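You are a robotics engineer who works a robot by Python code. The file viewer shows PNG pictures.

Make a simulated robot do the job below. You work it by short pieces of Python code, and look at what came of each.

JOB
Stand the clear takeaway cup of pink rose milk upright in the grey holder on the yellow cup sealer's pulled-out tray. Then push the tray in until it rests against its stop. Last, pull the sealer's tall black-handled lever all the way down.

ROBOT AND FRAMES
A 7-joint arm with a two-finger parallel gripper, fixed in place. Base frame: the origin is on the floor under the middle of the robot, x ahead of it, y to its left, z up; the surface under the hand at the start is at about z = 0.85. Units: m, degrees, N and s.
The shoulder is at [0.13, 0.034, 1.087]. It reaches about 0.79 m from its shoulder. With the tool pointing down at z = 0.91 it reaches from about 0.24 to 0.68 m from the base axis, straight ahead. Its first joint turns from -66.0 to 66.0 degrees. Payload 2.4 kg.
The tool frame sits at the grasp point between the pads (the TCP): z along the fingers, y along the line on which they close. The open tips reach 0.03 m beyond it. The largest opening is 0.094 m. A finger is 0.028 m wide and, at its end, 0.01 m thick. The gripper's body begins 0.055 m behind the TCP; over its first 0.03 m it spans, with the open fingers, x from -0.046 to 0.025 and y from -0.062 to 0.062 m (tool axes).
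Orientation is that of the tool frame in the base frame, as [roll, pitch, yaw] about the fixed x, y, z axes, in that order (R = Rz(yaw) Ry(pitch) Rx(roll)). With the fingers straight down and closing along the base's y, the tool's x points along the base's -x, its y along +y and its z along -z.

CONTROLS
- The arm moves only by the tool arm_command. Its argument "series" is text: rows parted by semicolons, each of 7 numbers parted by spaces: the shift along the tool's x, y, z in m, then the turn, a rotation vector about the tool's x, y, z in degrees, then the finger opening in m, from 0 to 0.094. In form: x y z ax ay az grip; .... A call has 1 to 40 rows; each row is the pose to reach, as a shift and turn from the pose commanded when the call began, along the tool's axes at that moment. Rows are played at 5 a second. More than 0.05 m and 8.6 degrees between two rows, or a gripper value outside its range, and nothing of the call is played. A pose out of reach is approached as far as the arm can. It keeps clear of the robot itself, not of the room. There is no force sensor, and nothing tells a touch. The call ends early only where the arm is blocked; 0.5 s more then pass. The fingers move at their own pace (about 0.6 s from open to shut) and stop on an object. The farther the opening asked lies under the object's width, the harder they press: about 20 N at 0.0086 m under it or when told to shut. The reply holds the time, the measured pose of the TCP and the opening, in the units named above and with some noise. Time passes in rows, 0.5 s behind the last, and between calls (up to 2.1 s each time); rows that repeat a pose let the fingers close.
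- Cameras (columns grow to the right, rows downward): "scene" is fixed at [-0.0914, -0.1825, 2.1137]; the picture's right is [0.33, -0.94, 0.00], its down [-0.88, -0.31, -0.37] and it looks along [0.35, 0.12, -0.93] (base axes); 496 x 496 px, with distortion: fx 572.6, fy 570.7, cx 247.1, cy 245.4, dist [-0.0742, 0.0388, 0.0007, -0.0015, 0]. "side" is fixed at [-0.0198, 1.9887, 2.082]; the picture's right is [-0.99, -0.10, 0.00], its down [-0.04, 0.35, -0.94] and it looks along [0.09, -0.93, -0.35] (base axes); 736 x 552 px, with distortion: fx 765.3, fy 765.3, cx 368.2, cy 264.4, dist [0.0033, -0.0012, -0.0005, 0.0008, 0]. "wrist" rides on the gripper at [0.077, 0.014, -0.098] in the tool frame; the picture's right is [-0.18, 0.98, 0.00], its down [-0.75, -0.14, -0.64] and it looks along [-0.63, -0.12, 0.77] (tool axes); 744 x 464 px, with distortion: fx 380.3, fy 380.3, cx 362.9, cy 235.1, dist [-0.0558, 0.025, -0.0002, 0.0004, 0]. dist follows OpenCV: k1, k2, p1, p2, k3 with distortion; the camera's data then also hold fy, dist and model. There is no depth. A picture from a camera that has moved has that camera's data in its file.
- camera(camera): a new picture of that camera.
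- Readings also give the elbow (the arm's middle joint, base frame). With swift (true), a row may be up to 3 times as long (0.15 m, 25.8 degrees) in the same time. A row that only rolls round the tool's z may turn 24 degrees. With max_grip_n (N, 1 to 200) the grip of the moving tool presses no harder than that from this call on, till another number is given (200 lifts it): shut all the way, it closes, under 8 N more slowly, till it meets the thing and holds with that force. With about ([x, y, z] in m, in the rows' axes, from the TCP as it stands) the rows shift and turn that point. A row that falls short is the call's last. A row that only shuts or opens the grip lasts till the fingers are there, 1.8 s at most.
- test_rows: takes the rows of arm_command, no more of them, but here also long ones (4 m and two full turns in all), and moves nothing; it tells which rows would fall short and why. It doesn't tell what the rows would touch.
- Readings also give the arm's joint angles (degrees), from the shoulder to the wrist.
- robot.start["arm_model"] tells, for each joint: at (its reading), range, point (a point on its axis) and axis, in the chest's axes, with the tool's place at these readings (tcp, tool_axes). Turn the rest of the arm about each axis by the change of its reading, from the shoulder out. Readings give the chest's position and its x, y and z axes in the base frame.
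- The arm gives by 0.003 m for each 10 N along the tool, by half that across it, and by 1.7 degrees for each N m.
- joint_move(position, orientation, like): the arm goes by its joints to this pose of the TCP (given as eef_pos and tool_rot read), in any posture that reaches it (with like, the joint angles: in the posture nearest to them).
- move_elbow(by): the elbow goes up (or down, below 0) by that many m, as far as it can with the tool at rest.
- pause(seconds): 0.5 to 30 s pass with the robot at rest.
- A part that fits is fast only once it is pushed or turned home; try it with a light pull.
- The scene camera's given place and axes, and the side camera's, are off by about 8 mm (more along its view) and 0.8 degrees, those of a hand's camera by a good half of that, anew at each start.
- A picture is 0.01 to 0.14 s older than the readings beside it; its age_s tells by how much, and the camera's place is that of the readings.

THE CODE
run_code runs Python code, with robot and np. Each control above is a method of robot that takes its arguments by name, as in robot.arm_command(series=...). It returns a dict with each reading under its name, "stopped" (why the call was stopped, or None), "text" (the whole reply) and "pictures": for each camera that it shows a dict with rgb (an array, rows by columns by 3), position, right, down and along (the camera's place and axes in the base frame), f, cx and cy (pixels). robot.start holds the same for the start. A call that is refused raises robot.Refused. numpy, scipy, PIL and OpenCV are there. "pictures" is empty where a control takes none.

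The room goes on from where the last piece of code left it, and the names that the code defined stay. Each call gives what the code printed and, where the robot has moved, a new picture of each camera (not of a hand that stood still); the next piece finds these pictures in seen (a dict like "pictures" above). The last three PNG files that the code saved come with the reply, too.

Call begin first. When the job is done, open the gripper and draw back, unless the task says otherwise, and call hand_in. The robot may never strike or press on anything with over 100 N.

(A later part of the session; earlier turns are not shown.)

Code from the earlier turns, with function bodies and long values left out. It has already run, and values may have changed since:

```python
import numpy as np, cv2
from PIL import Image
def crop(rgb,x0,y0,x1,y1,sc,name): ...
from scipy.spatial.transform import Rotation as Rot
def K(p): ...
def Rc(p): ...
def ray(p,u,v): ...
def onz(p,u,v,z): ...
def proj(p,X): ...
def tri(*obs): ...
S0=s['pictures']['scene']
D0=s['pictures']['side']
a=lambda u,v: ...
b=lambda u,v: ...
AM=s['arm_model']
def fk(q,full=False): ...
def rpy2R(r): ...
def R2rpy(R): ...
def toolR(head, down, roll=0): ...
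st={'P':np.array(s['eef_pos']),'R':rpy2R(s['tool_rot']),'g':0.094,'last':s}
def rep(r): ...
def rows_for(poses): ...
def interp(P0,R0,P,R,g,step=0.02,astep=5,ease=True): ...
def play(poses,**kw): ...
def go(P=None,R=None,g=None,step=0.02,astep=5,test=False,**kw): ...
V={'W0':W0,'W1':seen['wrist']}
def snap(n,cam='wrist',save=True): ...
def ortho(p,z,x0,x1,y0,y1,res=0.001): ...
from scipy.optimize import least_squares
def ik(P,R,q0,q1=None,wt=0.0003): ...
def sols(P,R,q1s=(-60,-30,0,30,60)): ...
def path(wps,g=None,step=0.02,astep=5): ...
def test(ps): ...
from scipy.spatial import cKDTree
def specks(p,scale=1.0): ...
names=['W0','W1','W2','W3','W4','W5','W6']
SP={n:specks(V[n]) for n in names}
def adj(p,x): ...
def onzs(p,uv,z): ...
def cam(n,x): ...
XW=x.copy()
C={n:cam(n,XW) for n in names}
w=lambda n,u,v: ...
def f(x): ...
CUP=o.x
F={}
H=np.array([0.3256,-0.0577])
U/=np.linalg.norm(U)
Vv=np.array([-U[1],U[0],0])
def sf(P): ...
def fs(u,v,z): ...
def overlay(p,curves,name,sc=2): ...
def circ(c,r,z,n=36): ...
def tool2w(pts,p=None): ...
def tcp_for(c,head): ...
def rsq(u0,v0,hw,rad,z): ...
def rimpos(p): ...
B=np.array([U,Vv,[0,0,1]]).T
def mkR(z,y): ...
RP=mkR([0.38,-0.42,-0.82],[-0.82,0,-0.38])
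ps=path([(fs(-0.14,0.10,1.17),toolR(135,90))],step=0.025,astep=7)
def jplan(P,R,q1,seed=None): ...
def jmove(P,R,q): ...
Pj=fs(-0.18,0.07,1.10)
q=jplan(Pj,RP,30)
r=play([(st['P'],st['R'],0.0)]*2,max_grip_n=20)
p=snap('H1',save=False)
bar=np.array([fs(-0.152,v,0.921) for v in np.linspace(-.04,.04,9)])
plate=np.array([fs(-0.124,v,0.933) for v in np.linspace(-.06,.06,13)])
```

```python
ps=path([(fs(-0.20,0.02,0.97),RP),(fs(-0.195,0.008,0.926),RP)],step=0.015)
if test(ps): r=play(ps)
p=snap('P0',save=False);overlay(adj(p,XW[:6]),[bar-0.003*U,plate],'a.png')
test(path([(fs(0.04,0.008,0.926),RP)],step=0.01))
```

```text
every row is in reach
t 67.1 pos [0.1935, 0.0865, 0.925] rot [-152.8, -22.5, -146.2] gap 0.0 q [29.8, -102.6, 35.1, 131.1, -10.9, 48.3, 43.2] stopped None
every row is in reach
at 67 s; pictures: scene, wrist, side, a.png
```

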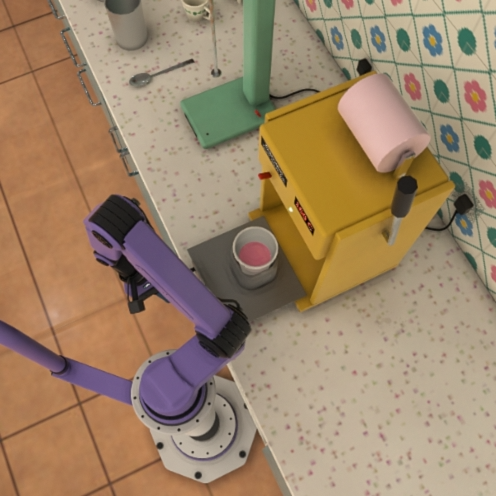

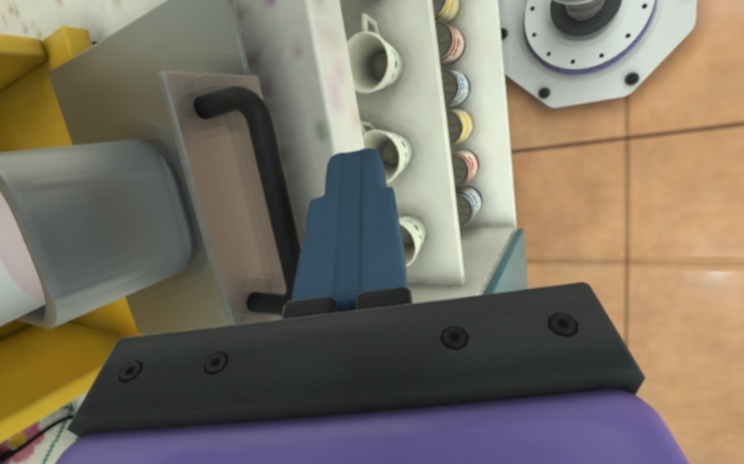

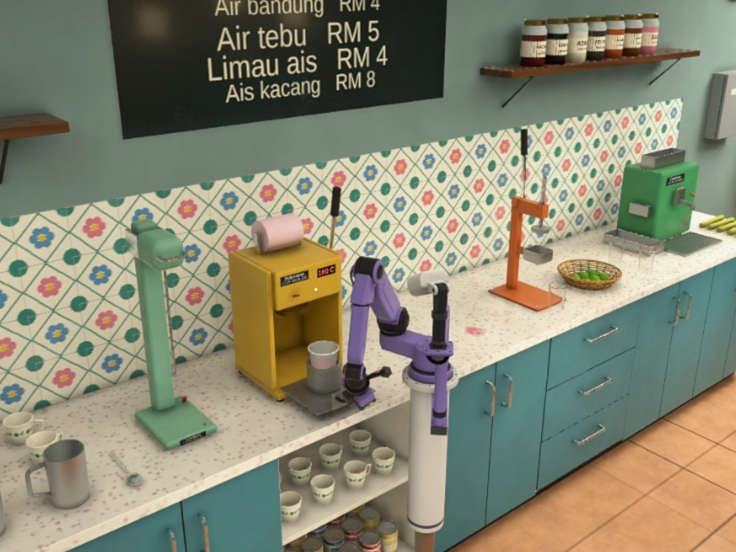

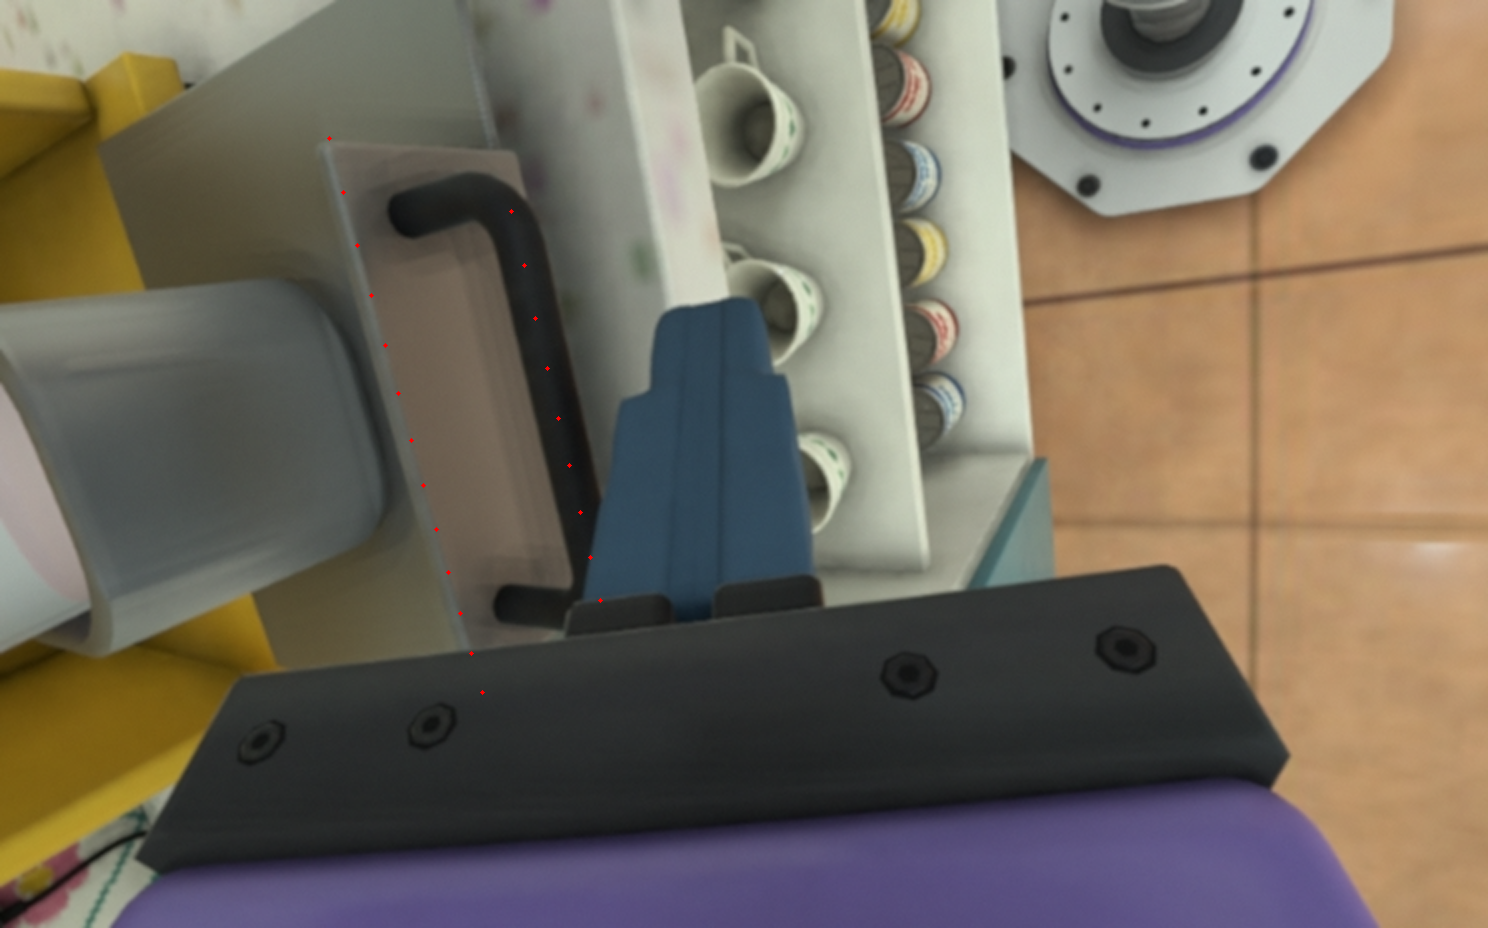

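```python
def push(u,step=0.005):
    r=go(fs(u,0.008,0.926),step=step);e=sf(r['eef_pos'])-sf(st['P']);ang=np.degrees(Rot.from_matrix(st['R'].T@rpy2R(r['tool_rot'])).as_rotvec())
    print('   u',u,'err mm',(e*1000).round(1),'ang',ang.round(1));return r,e
for u in(-0.165,-0.12,-0.065):
    r,e=push(u)
    if abs(e[0])>0.005 or r['stopped']: break
```

```text
t 69.1 pos [0.2152, 0.0652, 0.9245] rot [-152.8, -22.5, -146.2] gap 0.0 q [32.9, -99.6, 34.6, 132.6, -15.7, 47.0, 41.6] stopped None
   u -0.165 err mm [ 0.   0.4 -1.5] ang [ 0.1  0.  -0. ]
t 71.8 pos [0.2465, 0.0328, 0.926] rot [-152.8, -22.5, -146.0] gap 0.0 q [37.3, -94.7, 34.4, 133.2, -23.2, 45.9, 39.2] stopped None
   u -0.12 err mm [ 0.1 -0.3  0. ] ang [ 0.2 -0.1 -0.2]
t 74.7 pos [0.2846, -0.0051, 0.9253] rot [-152.8, -22.5, -146.0] gap 0.0 q [42.3, -88.1, 34.8, 132.0, -31.9, 45.4, 35.5] stopped None
   u -0.065 err mm [-1.2  0.  -0.7] ang [ 0.2 -0.1 -0.2]
at 75 s; pictures: scene, wrist, side
```

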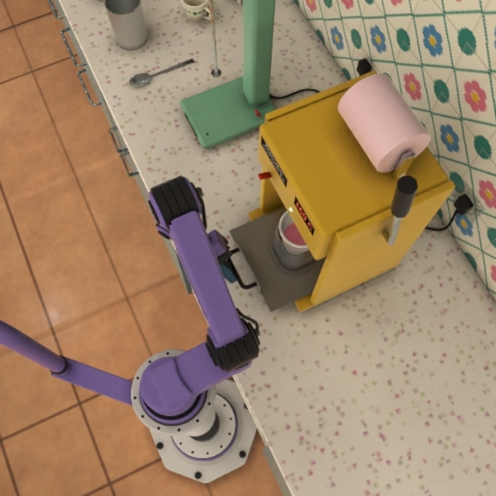

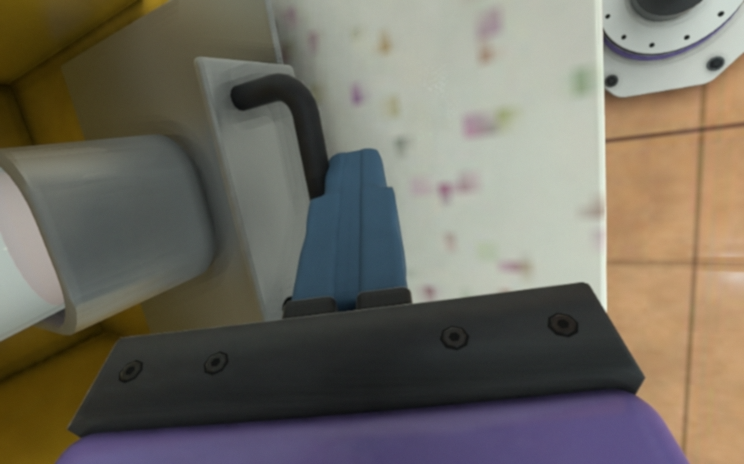

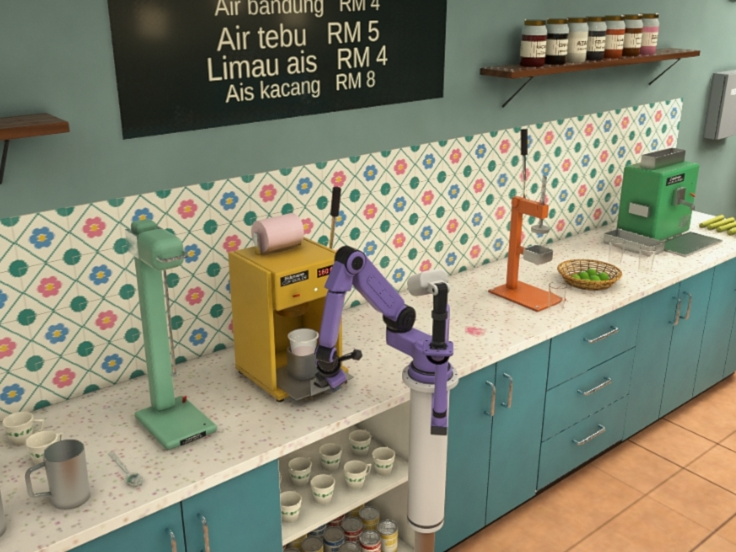

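```python
for u in [-0.04,-0.03]+list(np.arange(-0.024,0.04,0.005)):
    r,e=push(round(u,4),0.004)
    if e[0]<-0.0035 or r['stopped']: break
```

```text
t 76.8 pos [0.3029, -0.0231, 0.9245] rot [-152.9, -22.5, -146.3] gap 0.0 q [44.3, -85.0, 35.3, 130.7, -35.3, 45.5, 33.4] stopped None
   u -0.04 err mm [-0.5  0.3 -1.5] ang [0.  0.1 0.1]
t 78.1 pos [0.311, -0.0307, 0.9261] rot [-152.9, -22.6, -146.0] gap 0.0 q [45.1, -83.7, 35.4, 130.1, -36.7, 45.5, 32.4] stopped None
   u -0.03 err mm [0.6 0.7 0.1] ang [ 0.1  0.  -0.2]
t 78.9 pos [0.3145, -0.0349, 0.926] rot [-152.8, -22.6, -146.0] gap 0.0 q [45.5, -82.9, 35.5, 129.7, -37.5, 45.6, 31.9] stopped None
   u -0.024 err mm [0.  0.2 0. ] ang [ 0.2  0.  -0.2]
t 79.6 pos [0.3179, -0.0384, 0.9263] rot [-152.8, -22.6, -146.0] gap 0.0 q [45.8, -82.4, 35.6, 129.4, -38.1, 45.6, 31.5] stopped None
   u -0.019 err mm [-0.1  0.1  0.3] ang [ 0.2  0.  -0.2]
t 80.3 pos [0.3208, -0.0424, 0.9255] rot [-152.8, -22.7, -146.2] gap 0.0 q [46.1, -81.7, 35.8, 129.0, -38.6, 45.7, 31.0] stopped None
   u -0.014 err mm [-0.2 -0.6 -0.5] ang [ 0.1  0.2 -0.1]
t 81.1 pos [0.3254, -0.0454, 0.9249] rot [-152.8, -22.7, -146.2] gap 0.0 q [46.4, -81.0, 35.9, 128.6, -39.2, 45.7, 30.5] stopped None
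   u -0.009 err mm [ 0.1  0.5 -1.1] ang [ 0.1  0.2 -0.1]
t 81.9 pos [0.3279, -0.0478, 0.9261] rot [-152.8, -22.7, -146.2] gap 0.0 q [46.6, -80.4, 36.1, 128.1, -39.7, 45.8, 30.0] stopped None
   u -0.004 err mm [-1.4  0.6  0.1] ang [ 0.1  0.2 -0.1]
t 82.8 pos [0.3297, -0.0494, 0.9246] rot [-153.0, -22.5, -146.1] gap 0.0 q [46.8, -80.0, 36.0, 128.0, -39.8, 45.7, 29.5] stopped None
   u 0.001 err mm [-4.   0.8 -1.4] ang [-0.  -0.  -0.1]
at 83 s; pictures: scene, wrist, side
```

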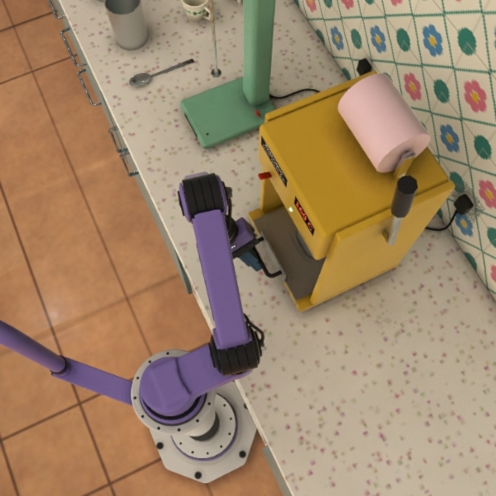

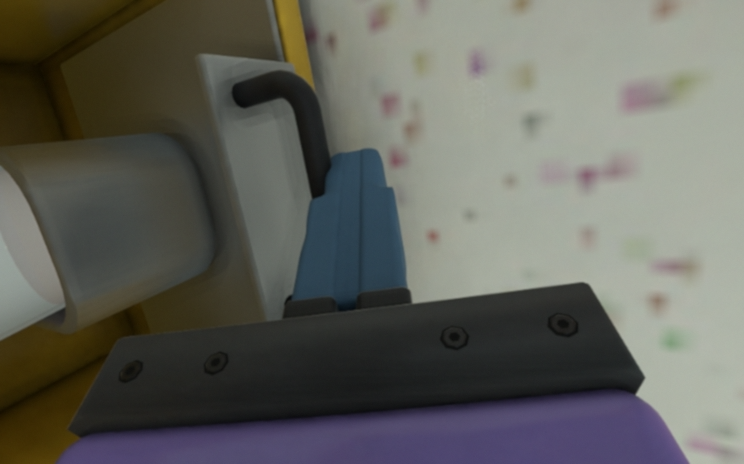

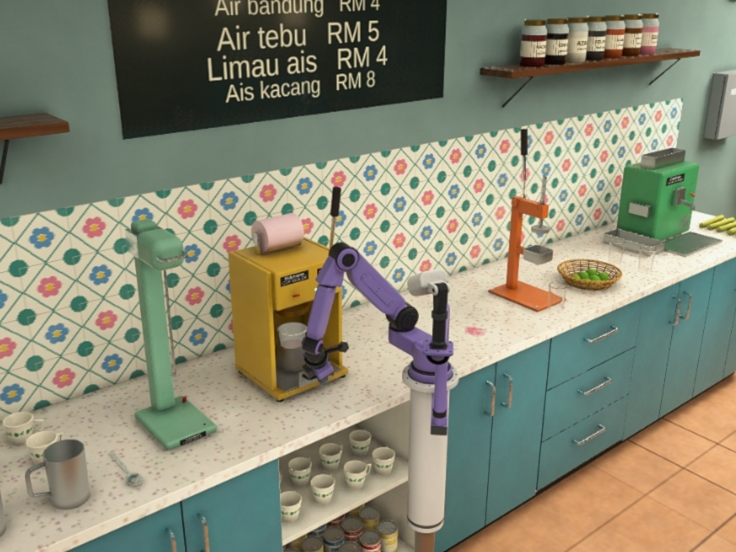

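```python
snap('P1',save=False)
r,e=push(0.003,0.004)
snap('P2',save=False)
r=go(fs(-0.03,0.008,0.926),step=0.005)
snap('P3',save=False)
Image.fromarray(np.hstack([cv2.resize(np.clip(V[n]['rgb'][0:200,150:400]*1.6,0,255).astype(np.uint8),None,fx=2,fy=2,interpolation=cv2.INTER_CUBIC) for n in('P1','P2','P3')])).save('a.png')
```

```text
t 83.2 pos [0.33, -0.0497, 0.9248] rot [-153.1, -22.6, -146.0] gap 0.0 q [46.8, -79.9, 36.0, 127.9, -39.7, 45.7, 29.3] stopped None
   u 0.003 err mm [-5.6  0.8 -1.2] ang [-0.1  0.  -0.2]
t 85.2 pos [0.3115, -0.0309, 0.9264] rot [-152.7, -22.6, -146.1] gap 0.0 q [46.9, -85.6, 35.8, 129.1, -36.4, 46.1, 32.1] stopped None
at 85 s; pictures: scene, wrist, side, a.png
```

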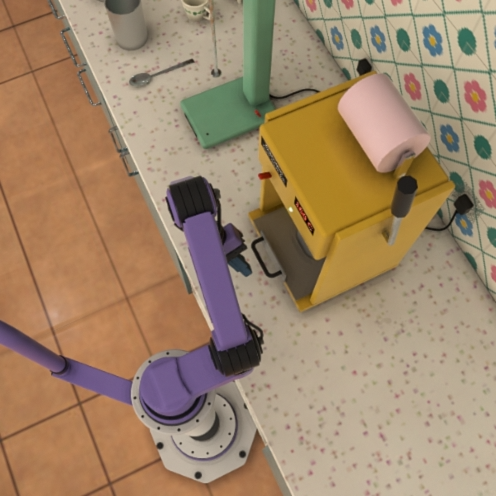

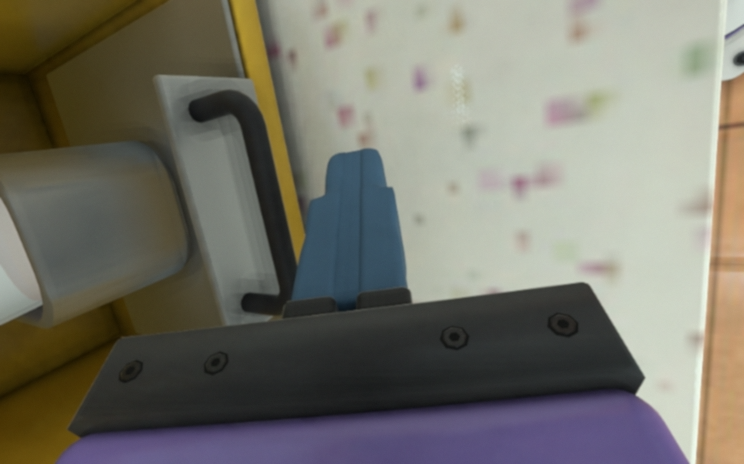

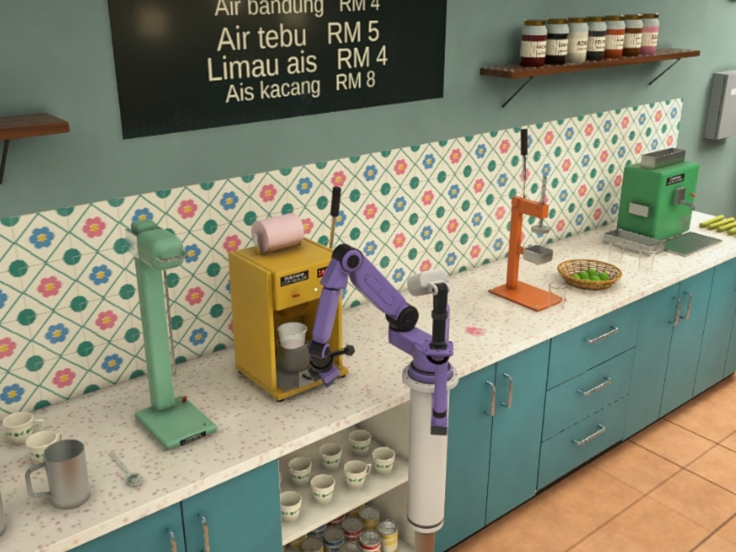

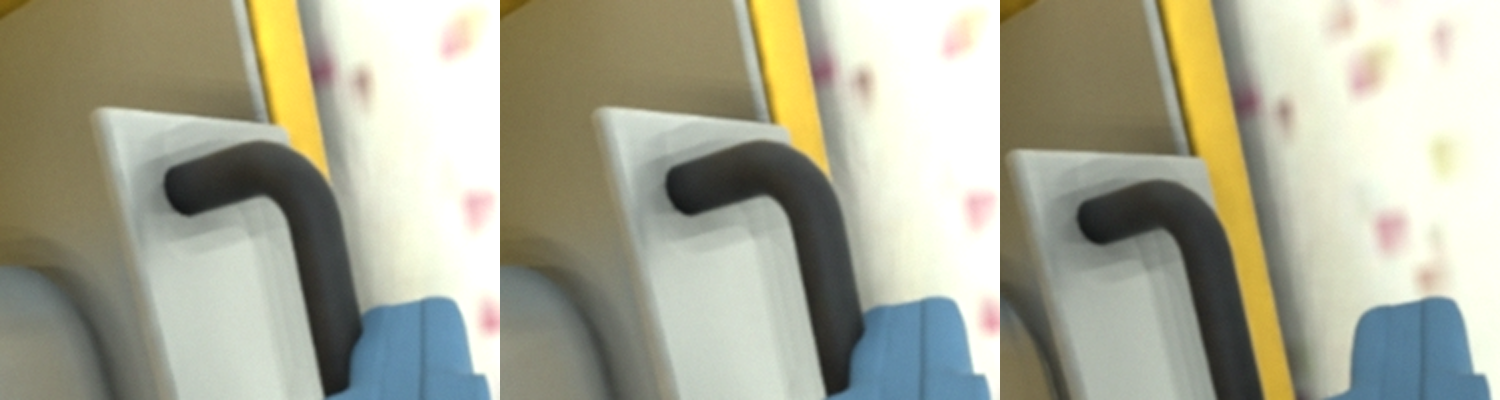

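```python
ps=path([(fs(-0.09,0.02,0.97),RP),(fs(-0.11,0.05,1.05),RP)],step=0.02)
if test(ps): r=play(ps)
r=play([(st['P'],st['R'],0.094)]*2)
snap('I0')
ps=path([(fs(-0.07,0.03,1.07),toolR(135,100))],step=0.02,astep=7)
if test(ps): r=play(ps); snap('I1')
```

```text
every row is in reach
t 88.1 pos [0.2829, 0.0565, 1.0509] rot [-153.0, -22.5, -146.0] gap 0.0 q [33.4, -87.2, 15.0, 122.9, -19.0, 73.1, 25.1] stopped None
t 89.5 pos [0.2829, 0.0564, 1.0507] rot [-153.0, -22.5, -146.0] gap 0.094 q [33.4, -87.2, 15.0, 122.9, -19.0, 73.1, 25.2] stopped None
every row is in reach
t 93.0 pos [0.2974, 0.012, 1.0696] rot [179.7, 10.0, 134.7] gap 0.094 q [46.4, -83.0, -5.5, 134.3, -13.0, 50.3, 90.0] stopped None
at 93 s; pictures: scene, wrist, side, I0.png, I1.png
```

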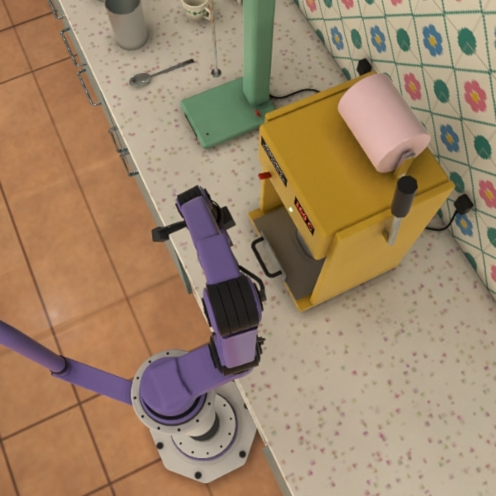

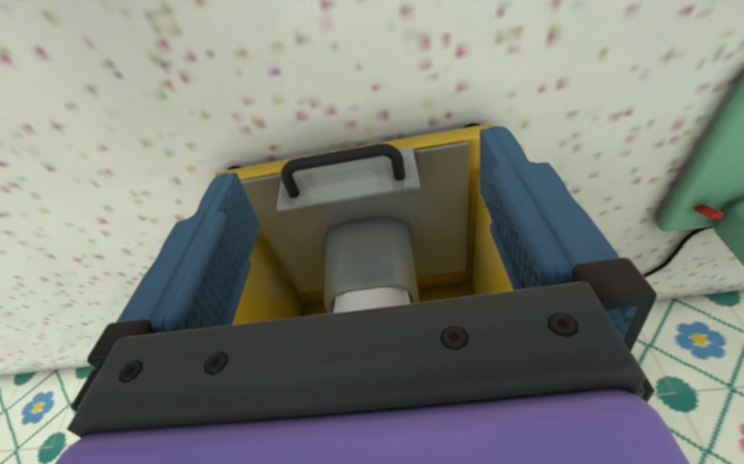

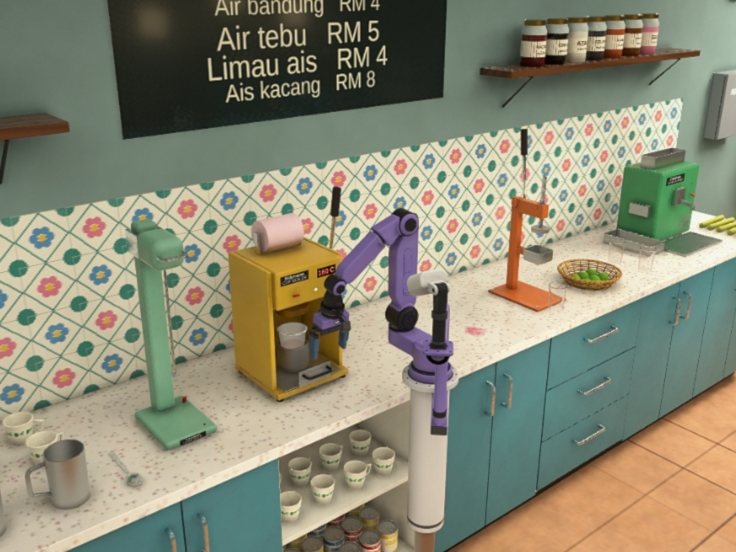

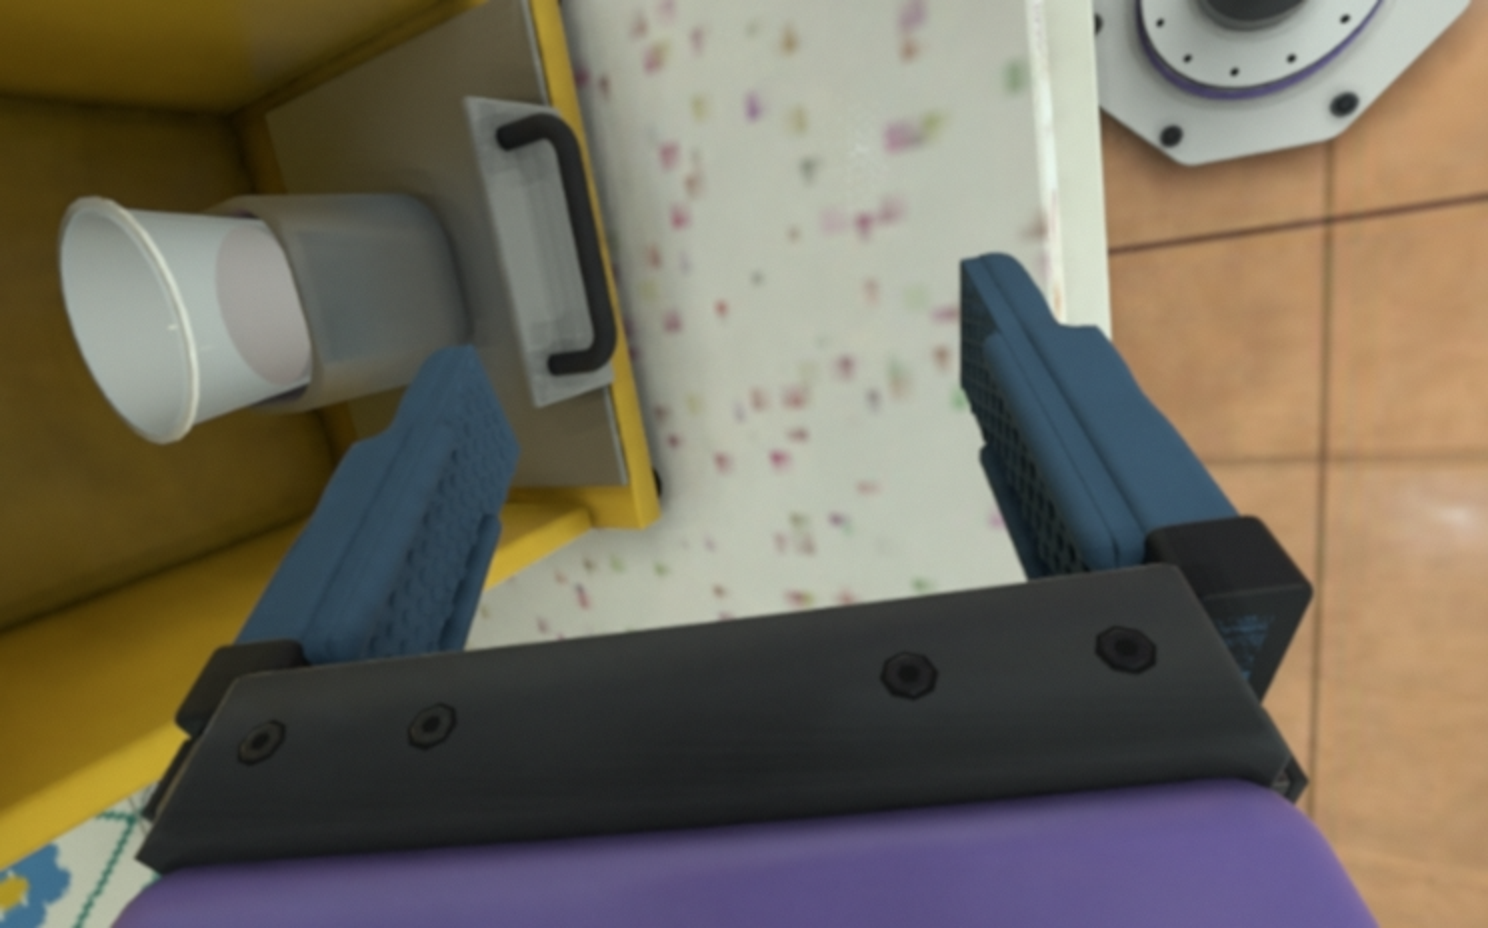

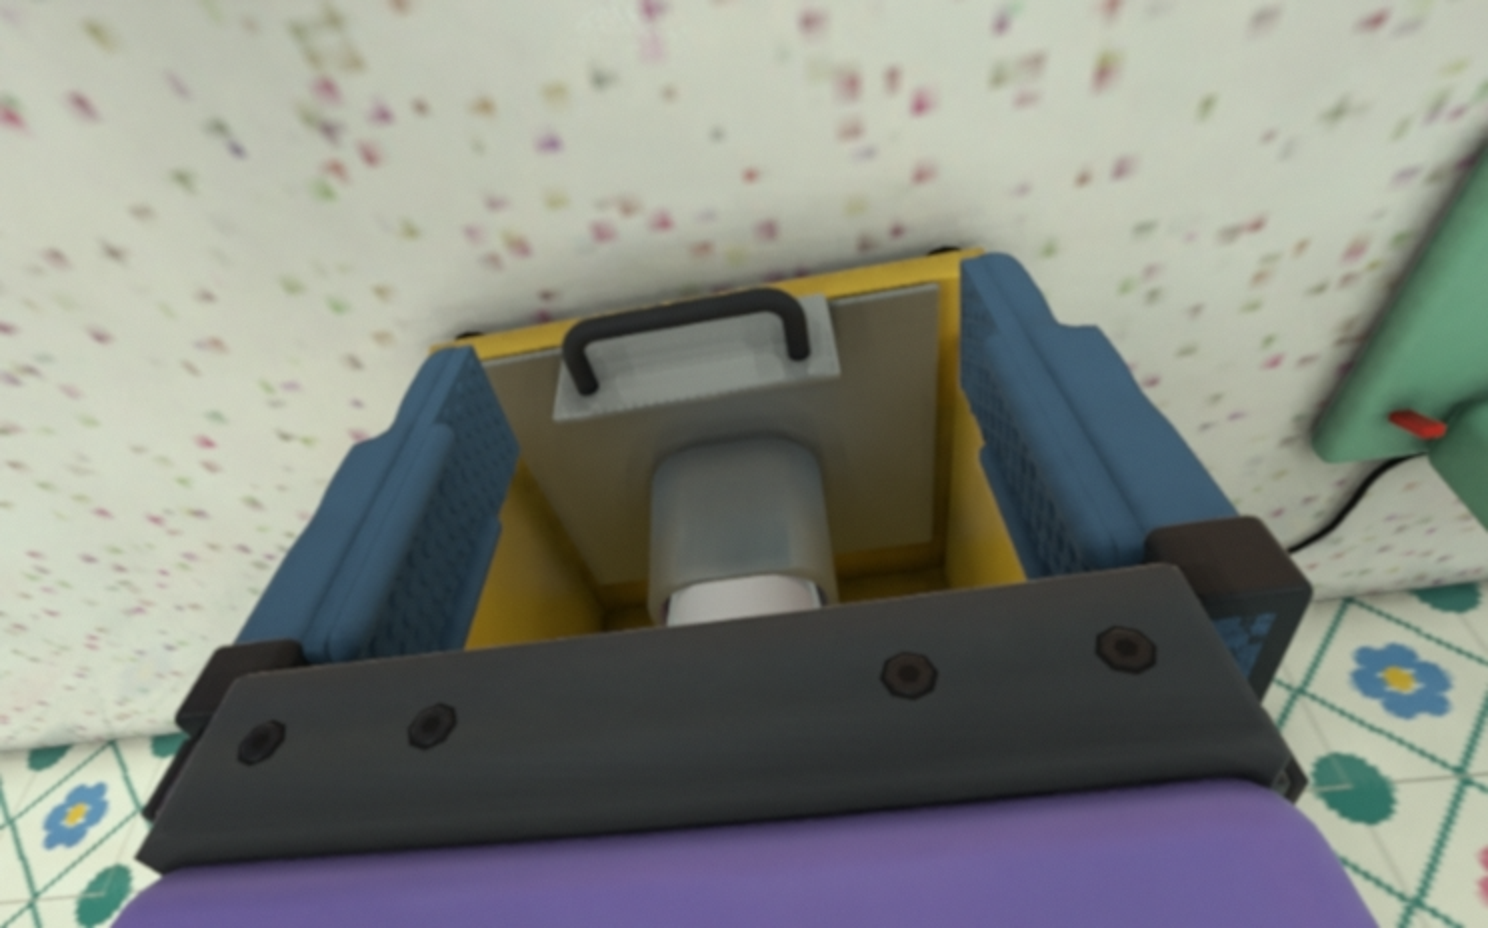

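```python
Sn=seen['scene'];Dn=seen['side']
allsp=np.vstack([onzs(C[n],SP[n],XW[6]) for n in names])
known=[(F['trayFR'],(205,845),(661,884)),(F['trayBL'],(312,499),(286,872)),(fs(-0.1185,0.109,0.8845),(83,597),(430,979)),(np.r_[CUP[:2],0.9745],(561,808),(584,638)),(np.r_[H,0.970],(283,615),(453,765)),(F['trayBR'],(441,736),None)]
def fit_fixed(p,obs,extra=None):
    def f(x):
        q=adj(p,x);e=[(proj(q,X)[0]-uv)/0.5 for X,uv in obs]
        return np.r_[np.concatenate(e),x[:3]/np.array([0.006,0.006,0.012]),x[3:]/np.radians(0.6)]
    o=least_squares(f,np.zeros(6),x_scale=0.001);print(o.x[:3],np.degrees(o.x[3:]),np.abs(o.fun[:-6]).max()*0.5);return o.x
obsS=[(X,np.array(a(*A)[1:])) for X,A,Bb in known]
xS=fit_fixed(S0,obsS)
sp=specks(S0,0.7);G=onzs(adj(S0,xS),sp,0.85);d,j=cKDTree(allsp).query(G);k=np.nonzero(d<0.004)[0];print(len(sp),len(k))
obsS+=[(allsp[j[i]],sp[i]) for i in k]
xS=fit_fixed(S0,obsS)
xD=fit_fixed(D0,[(X,np.array(b(*Bb)[1:])) for X,A,Bb in known if Bb])
SA=adj(S0,xS);DA=adj(D0,xD)
a2=lambda u,v:(SA,)+a(u,v)[1:]
b2=lambda u,v:(DA,)+b(u,v)[1:]
for n,A,Bb in [('lever top',(743,405),(508,72)),('lever handle bot',(718,482),(499,180)),('red',(300,380),(355,501)),('dot',(392,479),(424,478)),('top FR',(535,550),(522,337))]:
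    X,e=tri(a2(*A),b2(*Bb));print(n,sf(X),e)
crop(Sn['rgb'],360,160,440,260,10,'a.png');crop(Dn['rgb'],295,175,375,275,10,'b.png')
```

```text
[ 0.0009 -0.0026 -0.0084] [-0.1434 -0.1283  0.21  ] 1.0238358050299325
282 172
[-0.0056 -0.0002 -0.0059] [-0.2402 -0.448   0.0837] 1.4390879970109154
[ 0.0027  0.0003 -0.0034] [0.3276 0.1372 0.191 ] 0.8600977252142457
lever top [ 0.1346 -0.1598  1.4608] [0.0017, 0.0017]
lever handle bot [ 0.1484 -0.1602  1.3707] [0.0019, 0.0019]
red [0.0348 0.0597 1.1956] [0.0005, 0.0005]
dot [ 0.0584 -0.0193  1.1851] [0.0012, 0.0012]
top FR [ 0.0814 -0.1259  1.2693] [0.0027, 0.0027]
at 93 s; pictures: a.png, b.png
```

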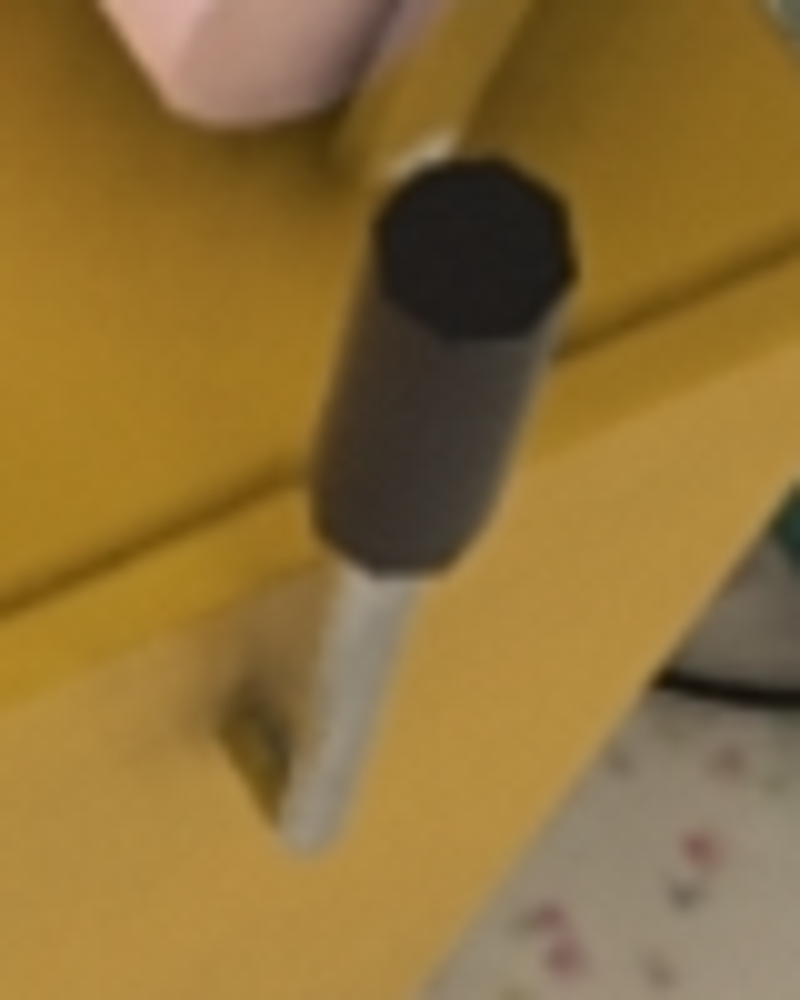

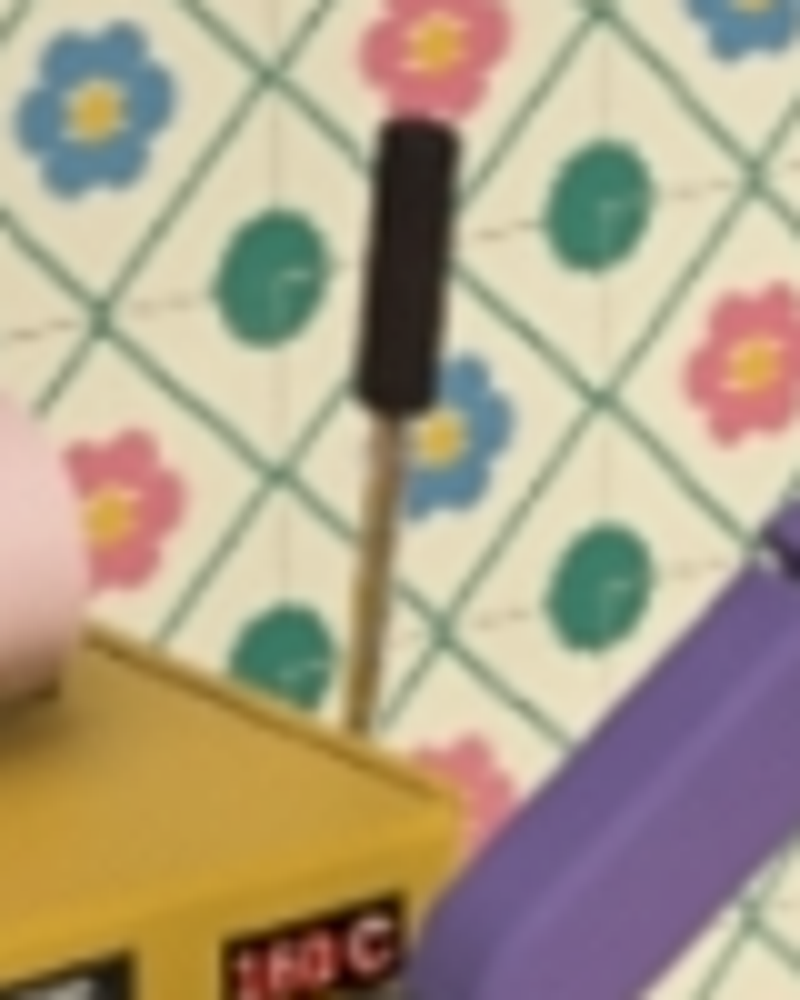

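```python
def onv(p,u_,v_,vv):
    o,d=ray(p,u_,v_);t=(vv-sf(o)[1])/(d@Vv);return o+t*d
print('pivot',sf(onv(SA,360+31.0-.5,160+83.0-.5,-0.16)),sf(onv(SA,360+24.5-.5,160+72.0-.5,-0.133)))
print('top',sf(tri((SA,360+47.5-.5,160+24.8-.5),(DA,295+42.0-.5,175+12.5-.5))[0]),'bot',sf(tri((SA,360+40.3-.5,160+49.5-.5),(DA,295+39.5-.5,175+40.3-.5))[0]))
PIV=np.array([0.172,-0.16,1.215])
def lever_pose(th,rad=0.2,beta=0,flip=False,off=0.0):
    t=np.radians(th);ax=np.array([-np.sin(t),0,np.cos(t)]);n=np.array([np.cos(t),0,np.sin(t)])
    be=np.radians(beta);z=np.cos(be)*np.array([0,1,0])+np.sin(be)*n;x=-ax if flip else ax
    P=PIV+rad*ax-off*z
    return fs(*P),B@np.array([x,np.cross(z,x),z]).T
for beta in(0,10,20):
  for q1 in(0,25,50):
    print('beta',beta,'q1',q1);q=np.array([q1,80-q1,10,80,70,100,60])
    for th in(9,30,60,90,110):
        P,R=lever_pose(th,beta=beta);q,e=ik(P,R,q,q1);pts=fk(q,True)[2];print('  ',th,q.round(0),round(e,4),'elb',sf(pts[3]).round(3),'wr',sf(pts[5]).round(3))
```

```text
pivot [ 0.1789 -0.16    1.2079] [ 0.186  -0.133   1.1923]
top [ 0.134  -0.1594  1.4627] bot [ 0.1502 -0.1593  1.3703]
beta 0 q1 0
   9 [ 38.  39.   3.  91.  87. 115.  75.] 0.0318 elb [-0.101 -0.196  1.409] wr [ 0.128 -0.339  1.413]
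   30 [ 55.  22. -11. 111.  84. 115.  48.] 0.032 elb [-0.164 -0.196  1.411] wr [ 0.066 -0.336  1.39 ]
   60 [ 64.  14. -21. 135.  75. 115.   2.] 0.0387 elb [-0.209 -0.192  1.402] wr [ 0.007 -0.33   1.317]
   90 [ 21.  85.   9. 138.  35. 115. -71.] 0.0373 elb [-0.113 -0.197  1.404] wr [-0.03  -0.345  1.193]
   110 [  0. 104.  27. 124.  35. 115. -94.] 0.0 elb [-0.096 -0.227  1.369] wr [-0.016 -0.358  1.147]
beta 0 q1 25
   9 [ 49.  25.   2.  93.  87. 115.  75.] 0.0171 elb [-0.103 -0.218  1.41 ] wr [ 0.133 -0.348  1.413]
   30 [ 61.  13. -11. 111.  84. 115.  48.] 0.0203 elb [-0.168 -0.213  1.411] wr [ 0.068 -0.344  1.389]
   60 [ 64.  14. -21. 135.  75. 115.   2.] 0.0387 elb [-0.209 -0.192  1.402] wr [ 0.007 -0.33   1.317]
   90 [ 41.  60.   2. 146.  38. 115. -71.] 0.025 elb [-0.116 -0.212  1.41 ] wr [-0.025 -0.351  1.196]
   110 [ 25.  79.  20. 138.  33. 109. -98.] 0.0 elb [-0.081 -0.249  1.385] wr [-0.016 -0.358  1.147]
beta 0 q1 50
   9 [ 57.  14.   3.  92.  88. 115.  75.] 0.0049 elb [-0.104 -0.236  1.41 ] wr [ 0.138 -0.355  1.413]
   30 [ 64.   9. -11. 111.  85. 115.  48.] 0.0153 elb [-0.169 -0.22   1.411] wr [ 0.069 -0.347  1.389]
   60 [ 64.  14. -21. 135.  75. 115.   2.] 0.0387 elb [-0.209 -0.192  1.402] wr [ 0.007 -0.33   1.317]
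   90 [ 55.  39.  -3. 147.  45. 115. -65.] 0.0177 elb [-0.132 -0.222  1.412] wr [-0.014 -0.358  1.211]
   110 [ 45.  54.  15. 147.  37. 105. -99.] 0.0028 elb [-0.077 -0.272  1.394] wr [-0.013 -0.36   1.147]
beta 10 q1 0
   9 [  8.  78.  10.  85.  89. 115.  77.] 0.0278 elb [-0.107 -0.159  1.402] wr [ 0.096 -0.337  1.408]
   30 [-35. 125.  17.  81.  90. 115.  53.] 0.0476 elb [-0.169 -0.137  1.39 ] wr [ 0.023 -0.327  1.376]
   60 [-34. 129.  10. 108.  76. 115.   0.] 0.0843 elb [-0.196 -0.117  1.402] wr [-0.034 -0.307  1.299]
   90 [ 31.  74.  14. 146.  36. 115. -78.] 0.0377 elb [-0.093 -0.241  1.396] wr [-0.035 -0.342  1.153]
   110 [   9.   93.   31.  130.   33.  115. -100.] 0.0081 elb [-0.07  -0.255  1.357] wr [-0.008 -0.352  1.112]
beta 10 q1 25
   9 [ 35.  47.   1.  95.  89. 115.  75.] 0.0094 elb [-0.112 -0.187  1.41 ] wr [ 0.104 -0.349  1.408]
   30 [ 54.  27. -14. 117.  89. 115.  48.] 0.0173 elb [-0.175 -0.184  1.409] wr [ 0.041 -0.342  1.373]
   60 [ 64.  15. -22. 142.  82. 115.   1.] 0.0405 elb [-0.214 -0.186  1.4  ] wr [-0.01  -0.325  1.29 ]
   90 [ 38.  64.  12. 147.  37. 115. -77.] 0.0327 elb [-0.091 -0.248  1.399] wr [-0.026 -0.35   1.157]
   110 [  25.   76.   27.  137.   33.  112. -102.] 0.0 elb [-0.058 -0.275  1.367] wr [-0.004 -0.355  1.114]
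beta 10 q1 50
   9 [ 50.  27.  -2.  98.  89. 112.  75.] 0.0 elb [-0.122 -0.211  1.412] wr [ 0.107 -0.355  1.407]
   30 [ 61.  19. -14. 118.  89. 115.  48.] 0.0059 elb [-0.18  -0.2    1.409] wr [ 0.042 -0.351  1.372]
   60 [ 64.  15. -22. 142.  82. 115.   1.] 0.0405 elb [-0.214 -0.186  1.4  ] wr [-0.01  -0.325  1.29 ]
   90 [ 47.  51.  10. 147.  41. 115. -75.] 0.0316 elb [-0.091 -0.255  1.402] wr [-0.011 -0.358  1.166]
   110 [  47.   49.   24.  147.   37.  107. -105.] 0.0021 elb [-0.046 -0.303  1.376] wr [-0.002 -0.356  1.114]
beta 20 q1 0
   9 [ -0.  90.  11.  84.  91. 115.  77.] 0.0019 elb [-0.118 -0.154  1.4  ] wr [ 0.073 -0.345  1.402]
   30 [-22. 116.   9.  95.  92. 115.  50.] 0.0345 elb [-0.171 -0.122  1.403] wr [ 0.004 -0.324  1.361]
   60 [-33. 129.   9. 114.  83. 115.   2.] 0.0834 elb [-0.198 -0.114  1.403] wr [-0.046 -0.3    1.279]
   90 [ 29.  76.  24. 147.  34. 115. -84.] 0.0452 elb [-0.072 -0.276  1.376] wr [-0.037 -0.337  1.115]
   110 [  18.   82.   36.  135.   31.  115. -106.] 0.0134 elb [-0.04  -0.286  1.34 ] wr [-0.001 -0.341  1.079]
beta 20 q1 25
   9 [ 25.  63.   0.  97.  90. 113.  75.] 0.0 elb [-0.124 -0.163  1.411] wr [ 0.074 -0.346  1.402]
   30 [ 46.  42. -17. 123.  93. 115.  48.] 0.0148 elb [-0.179 -0.153  1.406] wr [ 0.014 -0.335  1.357]
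   60 [ 64.  16. -24. 147.  90. 115.   2.] 0.0415 elb [-0.219 -0.181  1.397] wr [-0.024 -0.318  1.271]
   90 [ 35.  69.  23. 147.  35. 115. -84.] 0.0429 elb [-0.066 -0.283  1.378] wr [-0.028 -0.345  1.118]
   110 [  27.   71.   34.  138.   32.  115. -107.] 0.0016 elb [-0.031 -0.297  1.345] wr [ 0.006 -0.345  1.082]
beta 20 q1 50
   9 [ 50.  30.  -8. 106.  91. 105.  74.] 0.0 elb [-0.149 -0.193  1.412] wr [ 0.074 -0.346  1.402]
   30 [ 54.  32. -18. 124.  93. 115.  48.] 0.0025 elb [-0.186 -0.169  1.405] wr [ 0.013 -0.344  1.355]
   60 [ 64.  16. -24. 147.  90. 115.   2.] 0.0415 elb [-0.219 -0.181  1.397] wr [-0.024 -0.318  1.271]
   90 [ 41.  59.  22. 147.  37. 115. -83.] 0.0429 elb [-0.061 -0.289  1.38 ] wr [-0.016 -0.354  1.122]
   110 [  49.   42.   32.  147.   37.  109. -111.] 0.0011 elb [-0.012 -0.326  1.351] wr [ 0.008 -0.347  1.083]
at 93 s; pictures: none, as the robot has not moved
```

```python
PIV=np.array([0.179,-0.1595,1.205])
def lever_pose(th,rad=0.215,beta=0,gam=0,off=0.0):
    t=np.radians(th);ax=np.array([-np.sin(t),0,np.cos(t)]);n=np.array([np.cos(t),0,np.sin(t)])
    be=np.radians(beta);ga=np.radians(gam);z0=np.cos(be)*np.array([0,1,0])+np.sin(be)*n
    z=np.cos(ga)*z0-np.sin(ga)*ax;x=np.sin(ga)*z0+np.cos(ga)*ax
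    P=PIV+rad*ax-off*z
    return fs(*P),B@np.array([x,np.cross(z,x),z]).T
# fast closed-form margin: position-only arm solution, then wrist bend
e0=np.array(AM['point'][3])-np.array(AM['point'][2]);f0=np.array(AM['point'][5])-np.array(AM['point'][3])
L1,L2=np.linalg.norm(e0),np.linalg.norm(f0);el1=np.degrees(np.arcsin(e0[2]/L1));el2=np.degrees(np.arcsin(f0[2]/L2));elr=np.degrees(np.arcsin(0.2003))
def arm(P,R,q1):
    W=P-0.198*R[:,2];S=np.array([0.134*np.cos(np.radians(q1)),-0.134*np.sin(np.radians(q1)),1.1198]);d=W-S;D=np.linalg.norm(d)
    if D>L1+L2-1e-3 or D<0.1: return None
    hd=np.degrees(np.arctan2(d[1],d[0]));q2=-hd-q1
    bend=180-np.degrees(np.arccos((L1*L1+L2*L2-D*D)/(2*L1*L2)));a1=np.degrees(np.arcsin(d[2]/D)+np.arccos((L1*L1+D*D-L2*L2)/(2*L1*D)))
    q3=9.23+el1-a1;q4=69.22+bend-(el1-el2);fe=np.radians(a1-bend-(el2-elr));fdir=np.array([np.cos(fe)*np.cos(np.radians(hd)),np.cos(fe)*np.sin(np.radians(hd)),np.sin(fe)])
    q6=np.degrees(np.arccos(fdir@R[:,2]));return np.array([q1,q2,q3,q4,q6])
def marg(P,R):
    best=(-99,None)
    for q1 in range(-60,61,5):
        q=arm(P,R,q1)
        if q is None: continue
        m=min(64-abs(q[0])+5,129-abs(q[1]),147-q[3],q[3]-25,115-q[4])
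        if m>best[0]: best=(m,q)
    return best
bs=list(range(-75,91,15))
for gam in(-20,0,20,40):
    print('gam',gam,'beta:',bs)
    for th in(10,25,40,55,70,85,100,115):
        print('  th %3d'%th,' '.join('%4d'%marg(*lever_pose(th,beta=b_,gam=gam))[0] for b_ in bs))
```

```text
gam -20 beta: [-75, -60, -45, -30, -15, 0, 15, 30, 45, 60, 75, 90]
  th  10  -39  -37  -30  -22  -13   -4    5   14   18   25   23   23
  th  25  -48  -40  -33  -25  -19  -11   -5    2    4    7   15   13
  th  40  -41  -35  -30  -25  -21  -18  -15  -11   -6   -8   -4    0
  th  55  -26  -24  -22  -21  -20  -20  -21  -22  -24  -26  -27  -27
  th  70  -10  -10  -11  -12  -14  -17  -19  -22  -26  -32  -38  -42
  th  85    7    5    2   -1   -4   -7   -9  -11  -15  -19  -23  -26
  th 100   26   18   12    9    6    3    1   -1   -6  -11  -16  -18
  th 115   21   21   23   20   15   12    9    6    0   -6  -11  -13
gam 0 beta: [-75, -60, -45, -30, -15, 0, 15, 30, 45, 60, 75, 90]
  th  10  -99  -36  -29  -20  -10    0    9   18   27   32   27   27
  th  25  -47  -37  -28  -20  -12   -4    3    9   12   19   14   13
  th  40  -33  -28  -22  -17  -13   -9   -6   -1   -2    2    4    3
  th  55  -16  -14  -13  -13  -13  -13  -14  -14  -13  -13  -10   -7
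  th  70    0    0   -3   -6  -10  -13  -15  -17  -21  -25  -33  -37
  th  85   17   11    7    1   -3   -5   -7   -9  -12  -14  -17  -20
  th 100   21   20   17    9    5    2    0   -2   -3   -7  -14  -18
  th 115   10   10   12   16   14   11    7    5    0   -8  -14  -17
gam 20 beta: [-75, -60, -45, -30, -15, 0, 15, 30, 45, 60, 75, 90]
  th  10  -99  -99  -31  -20   -8    2   11   19   29   39   39   39
  th  25  -44  -33  -23  -14   -6    2    9   14   20   25   21   19
  th  40  -23  -18  -13   -8   -4   -1    1    5    4    8    4    4
  th  55   -4   -3   -3   -4   -6   -8   -7   -7   -6   -4   -5   -5
  th  70   12    9    3   -3   -6   -8  -10  -12  -13  -15  -16  -17
  th  85   24   16    9    3   -1   -5   -8   -9  -11  -14  -18  -23
  th 100   10    9    9   10    6    3    0   -1   -5   -6   -9  -14
  th 115   -2    0    3    6   10    9    6    3    1   -7  -16  -20
gam 40 beta: [-75, -60, -45, -30, -15, 0, 15, 30, 45, 60, 75, 90]
  th  10  -99  -99  -99  -21   -8    2   12   19   29   38   49   54
  th  25  -34  -24  -15   -7    1    9   14   19   24   33   33   32
  th  40   -9   -5   -1    2    5    8    9    9   10   11   10   10
  th  55    9    9    9    5    0   -1   -1   -2   -2   -4  -11  -10
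  th  70   22   14    8    3    0   -3   -6   -7   -9  -10  -16  -15
  th  85   12    8    5    2    0   -2   -4   -6   -8  -11  -16  -24
  th 100  -10   -4   -2   -1    0    0    0   -1   -5   -8  -11  -15
  th 115  -15  -11   -7   -3    0    3    4    1    0   -2  -14  -20
at 93 s; pictures: none, as the robot has not moved
```

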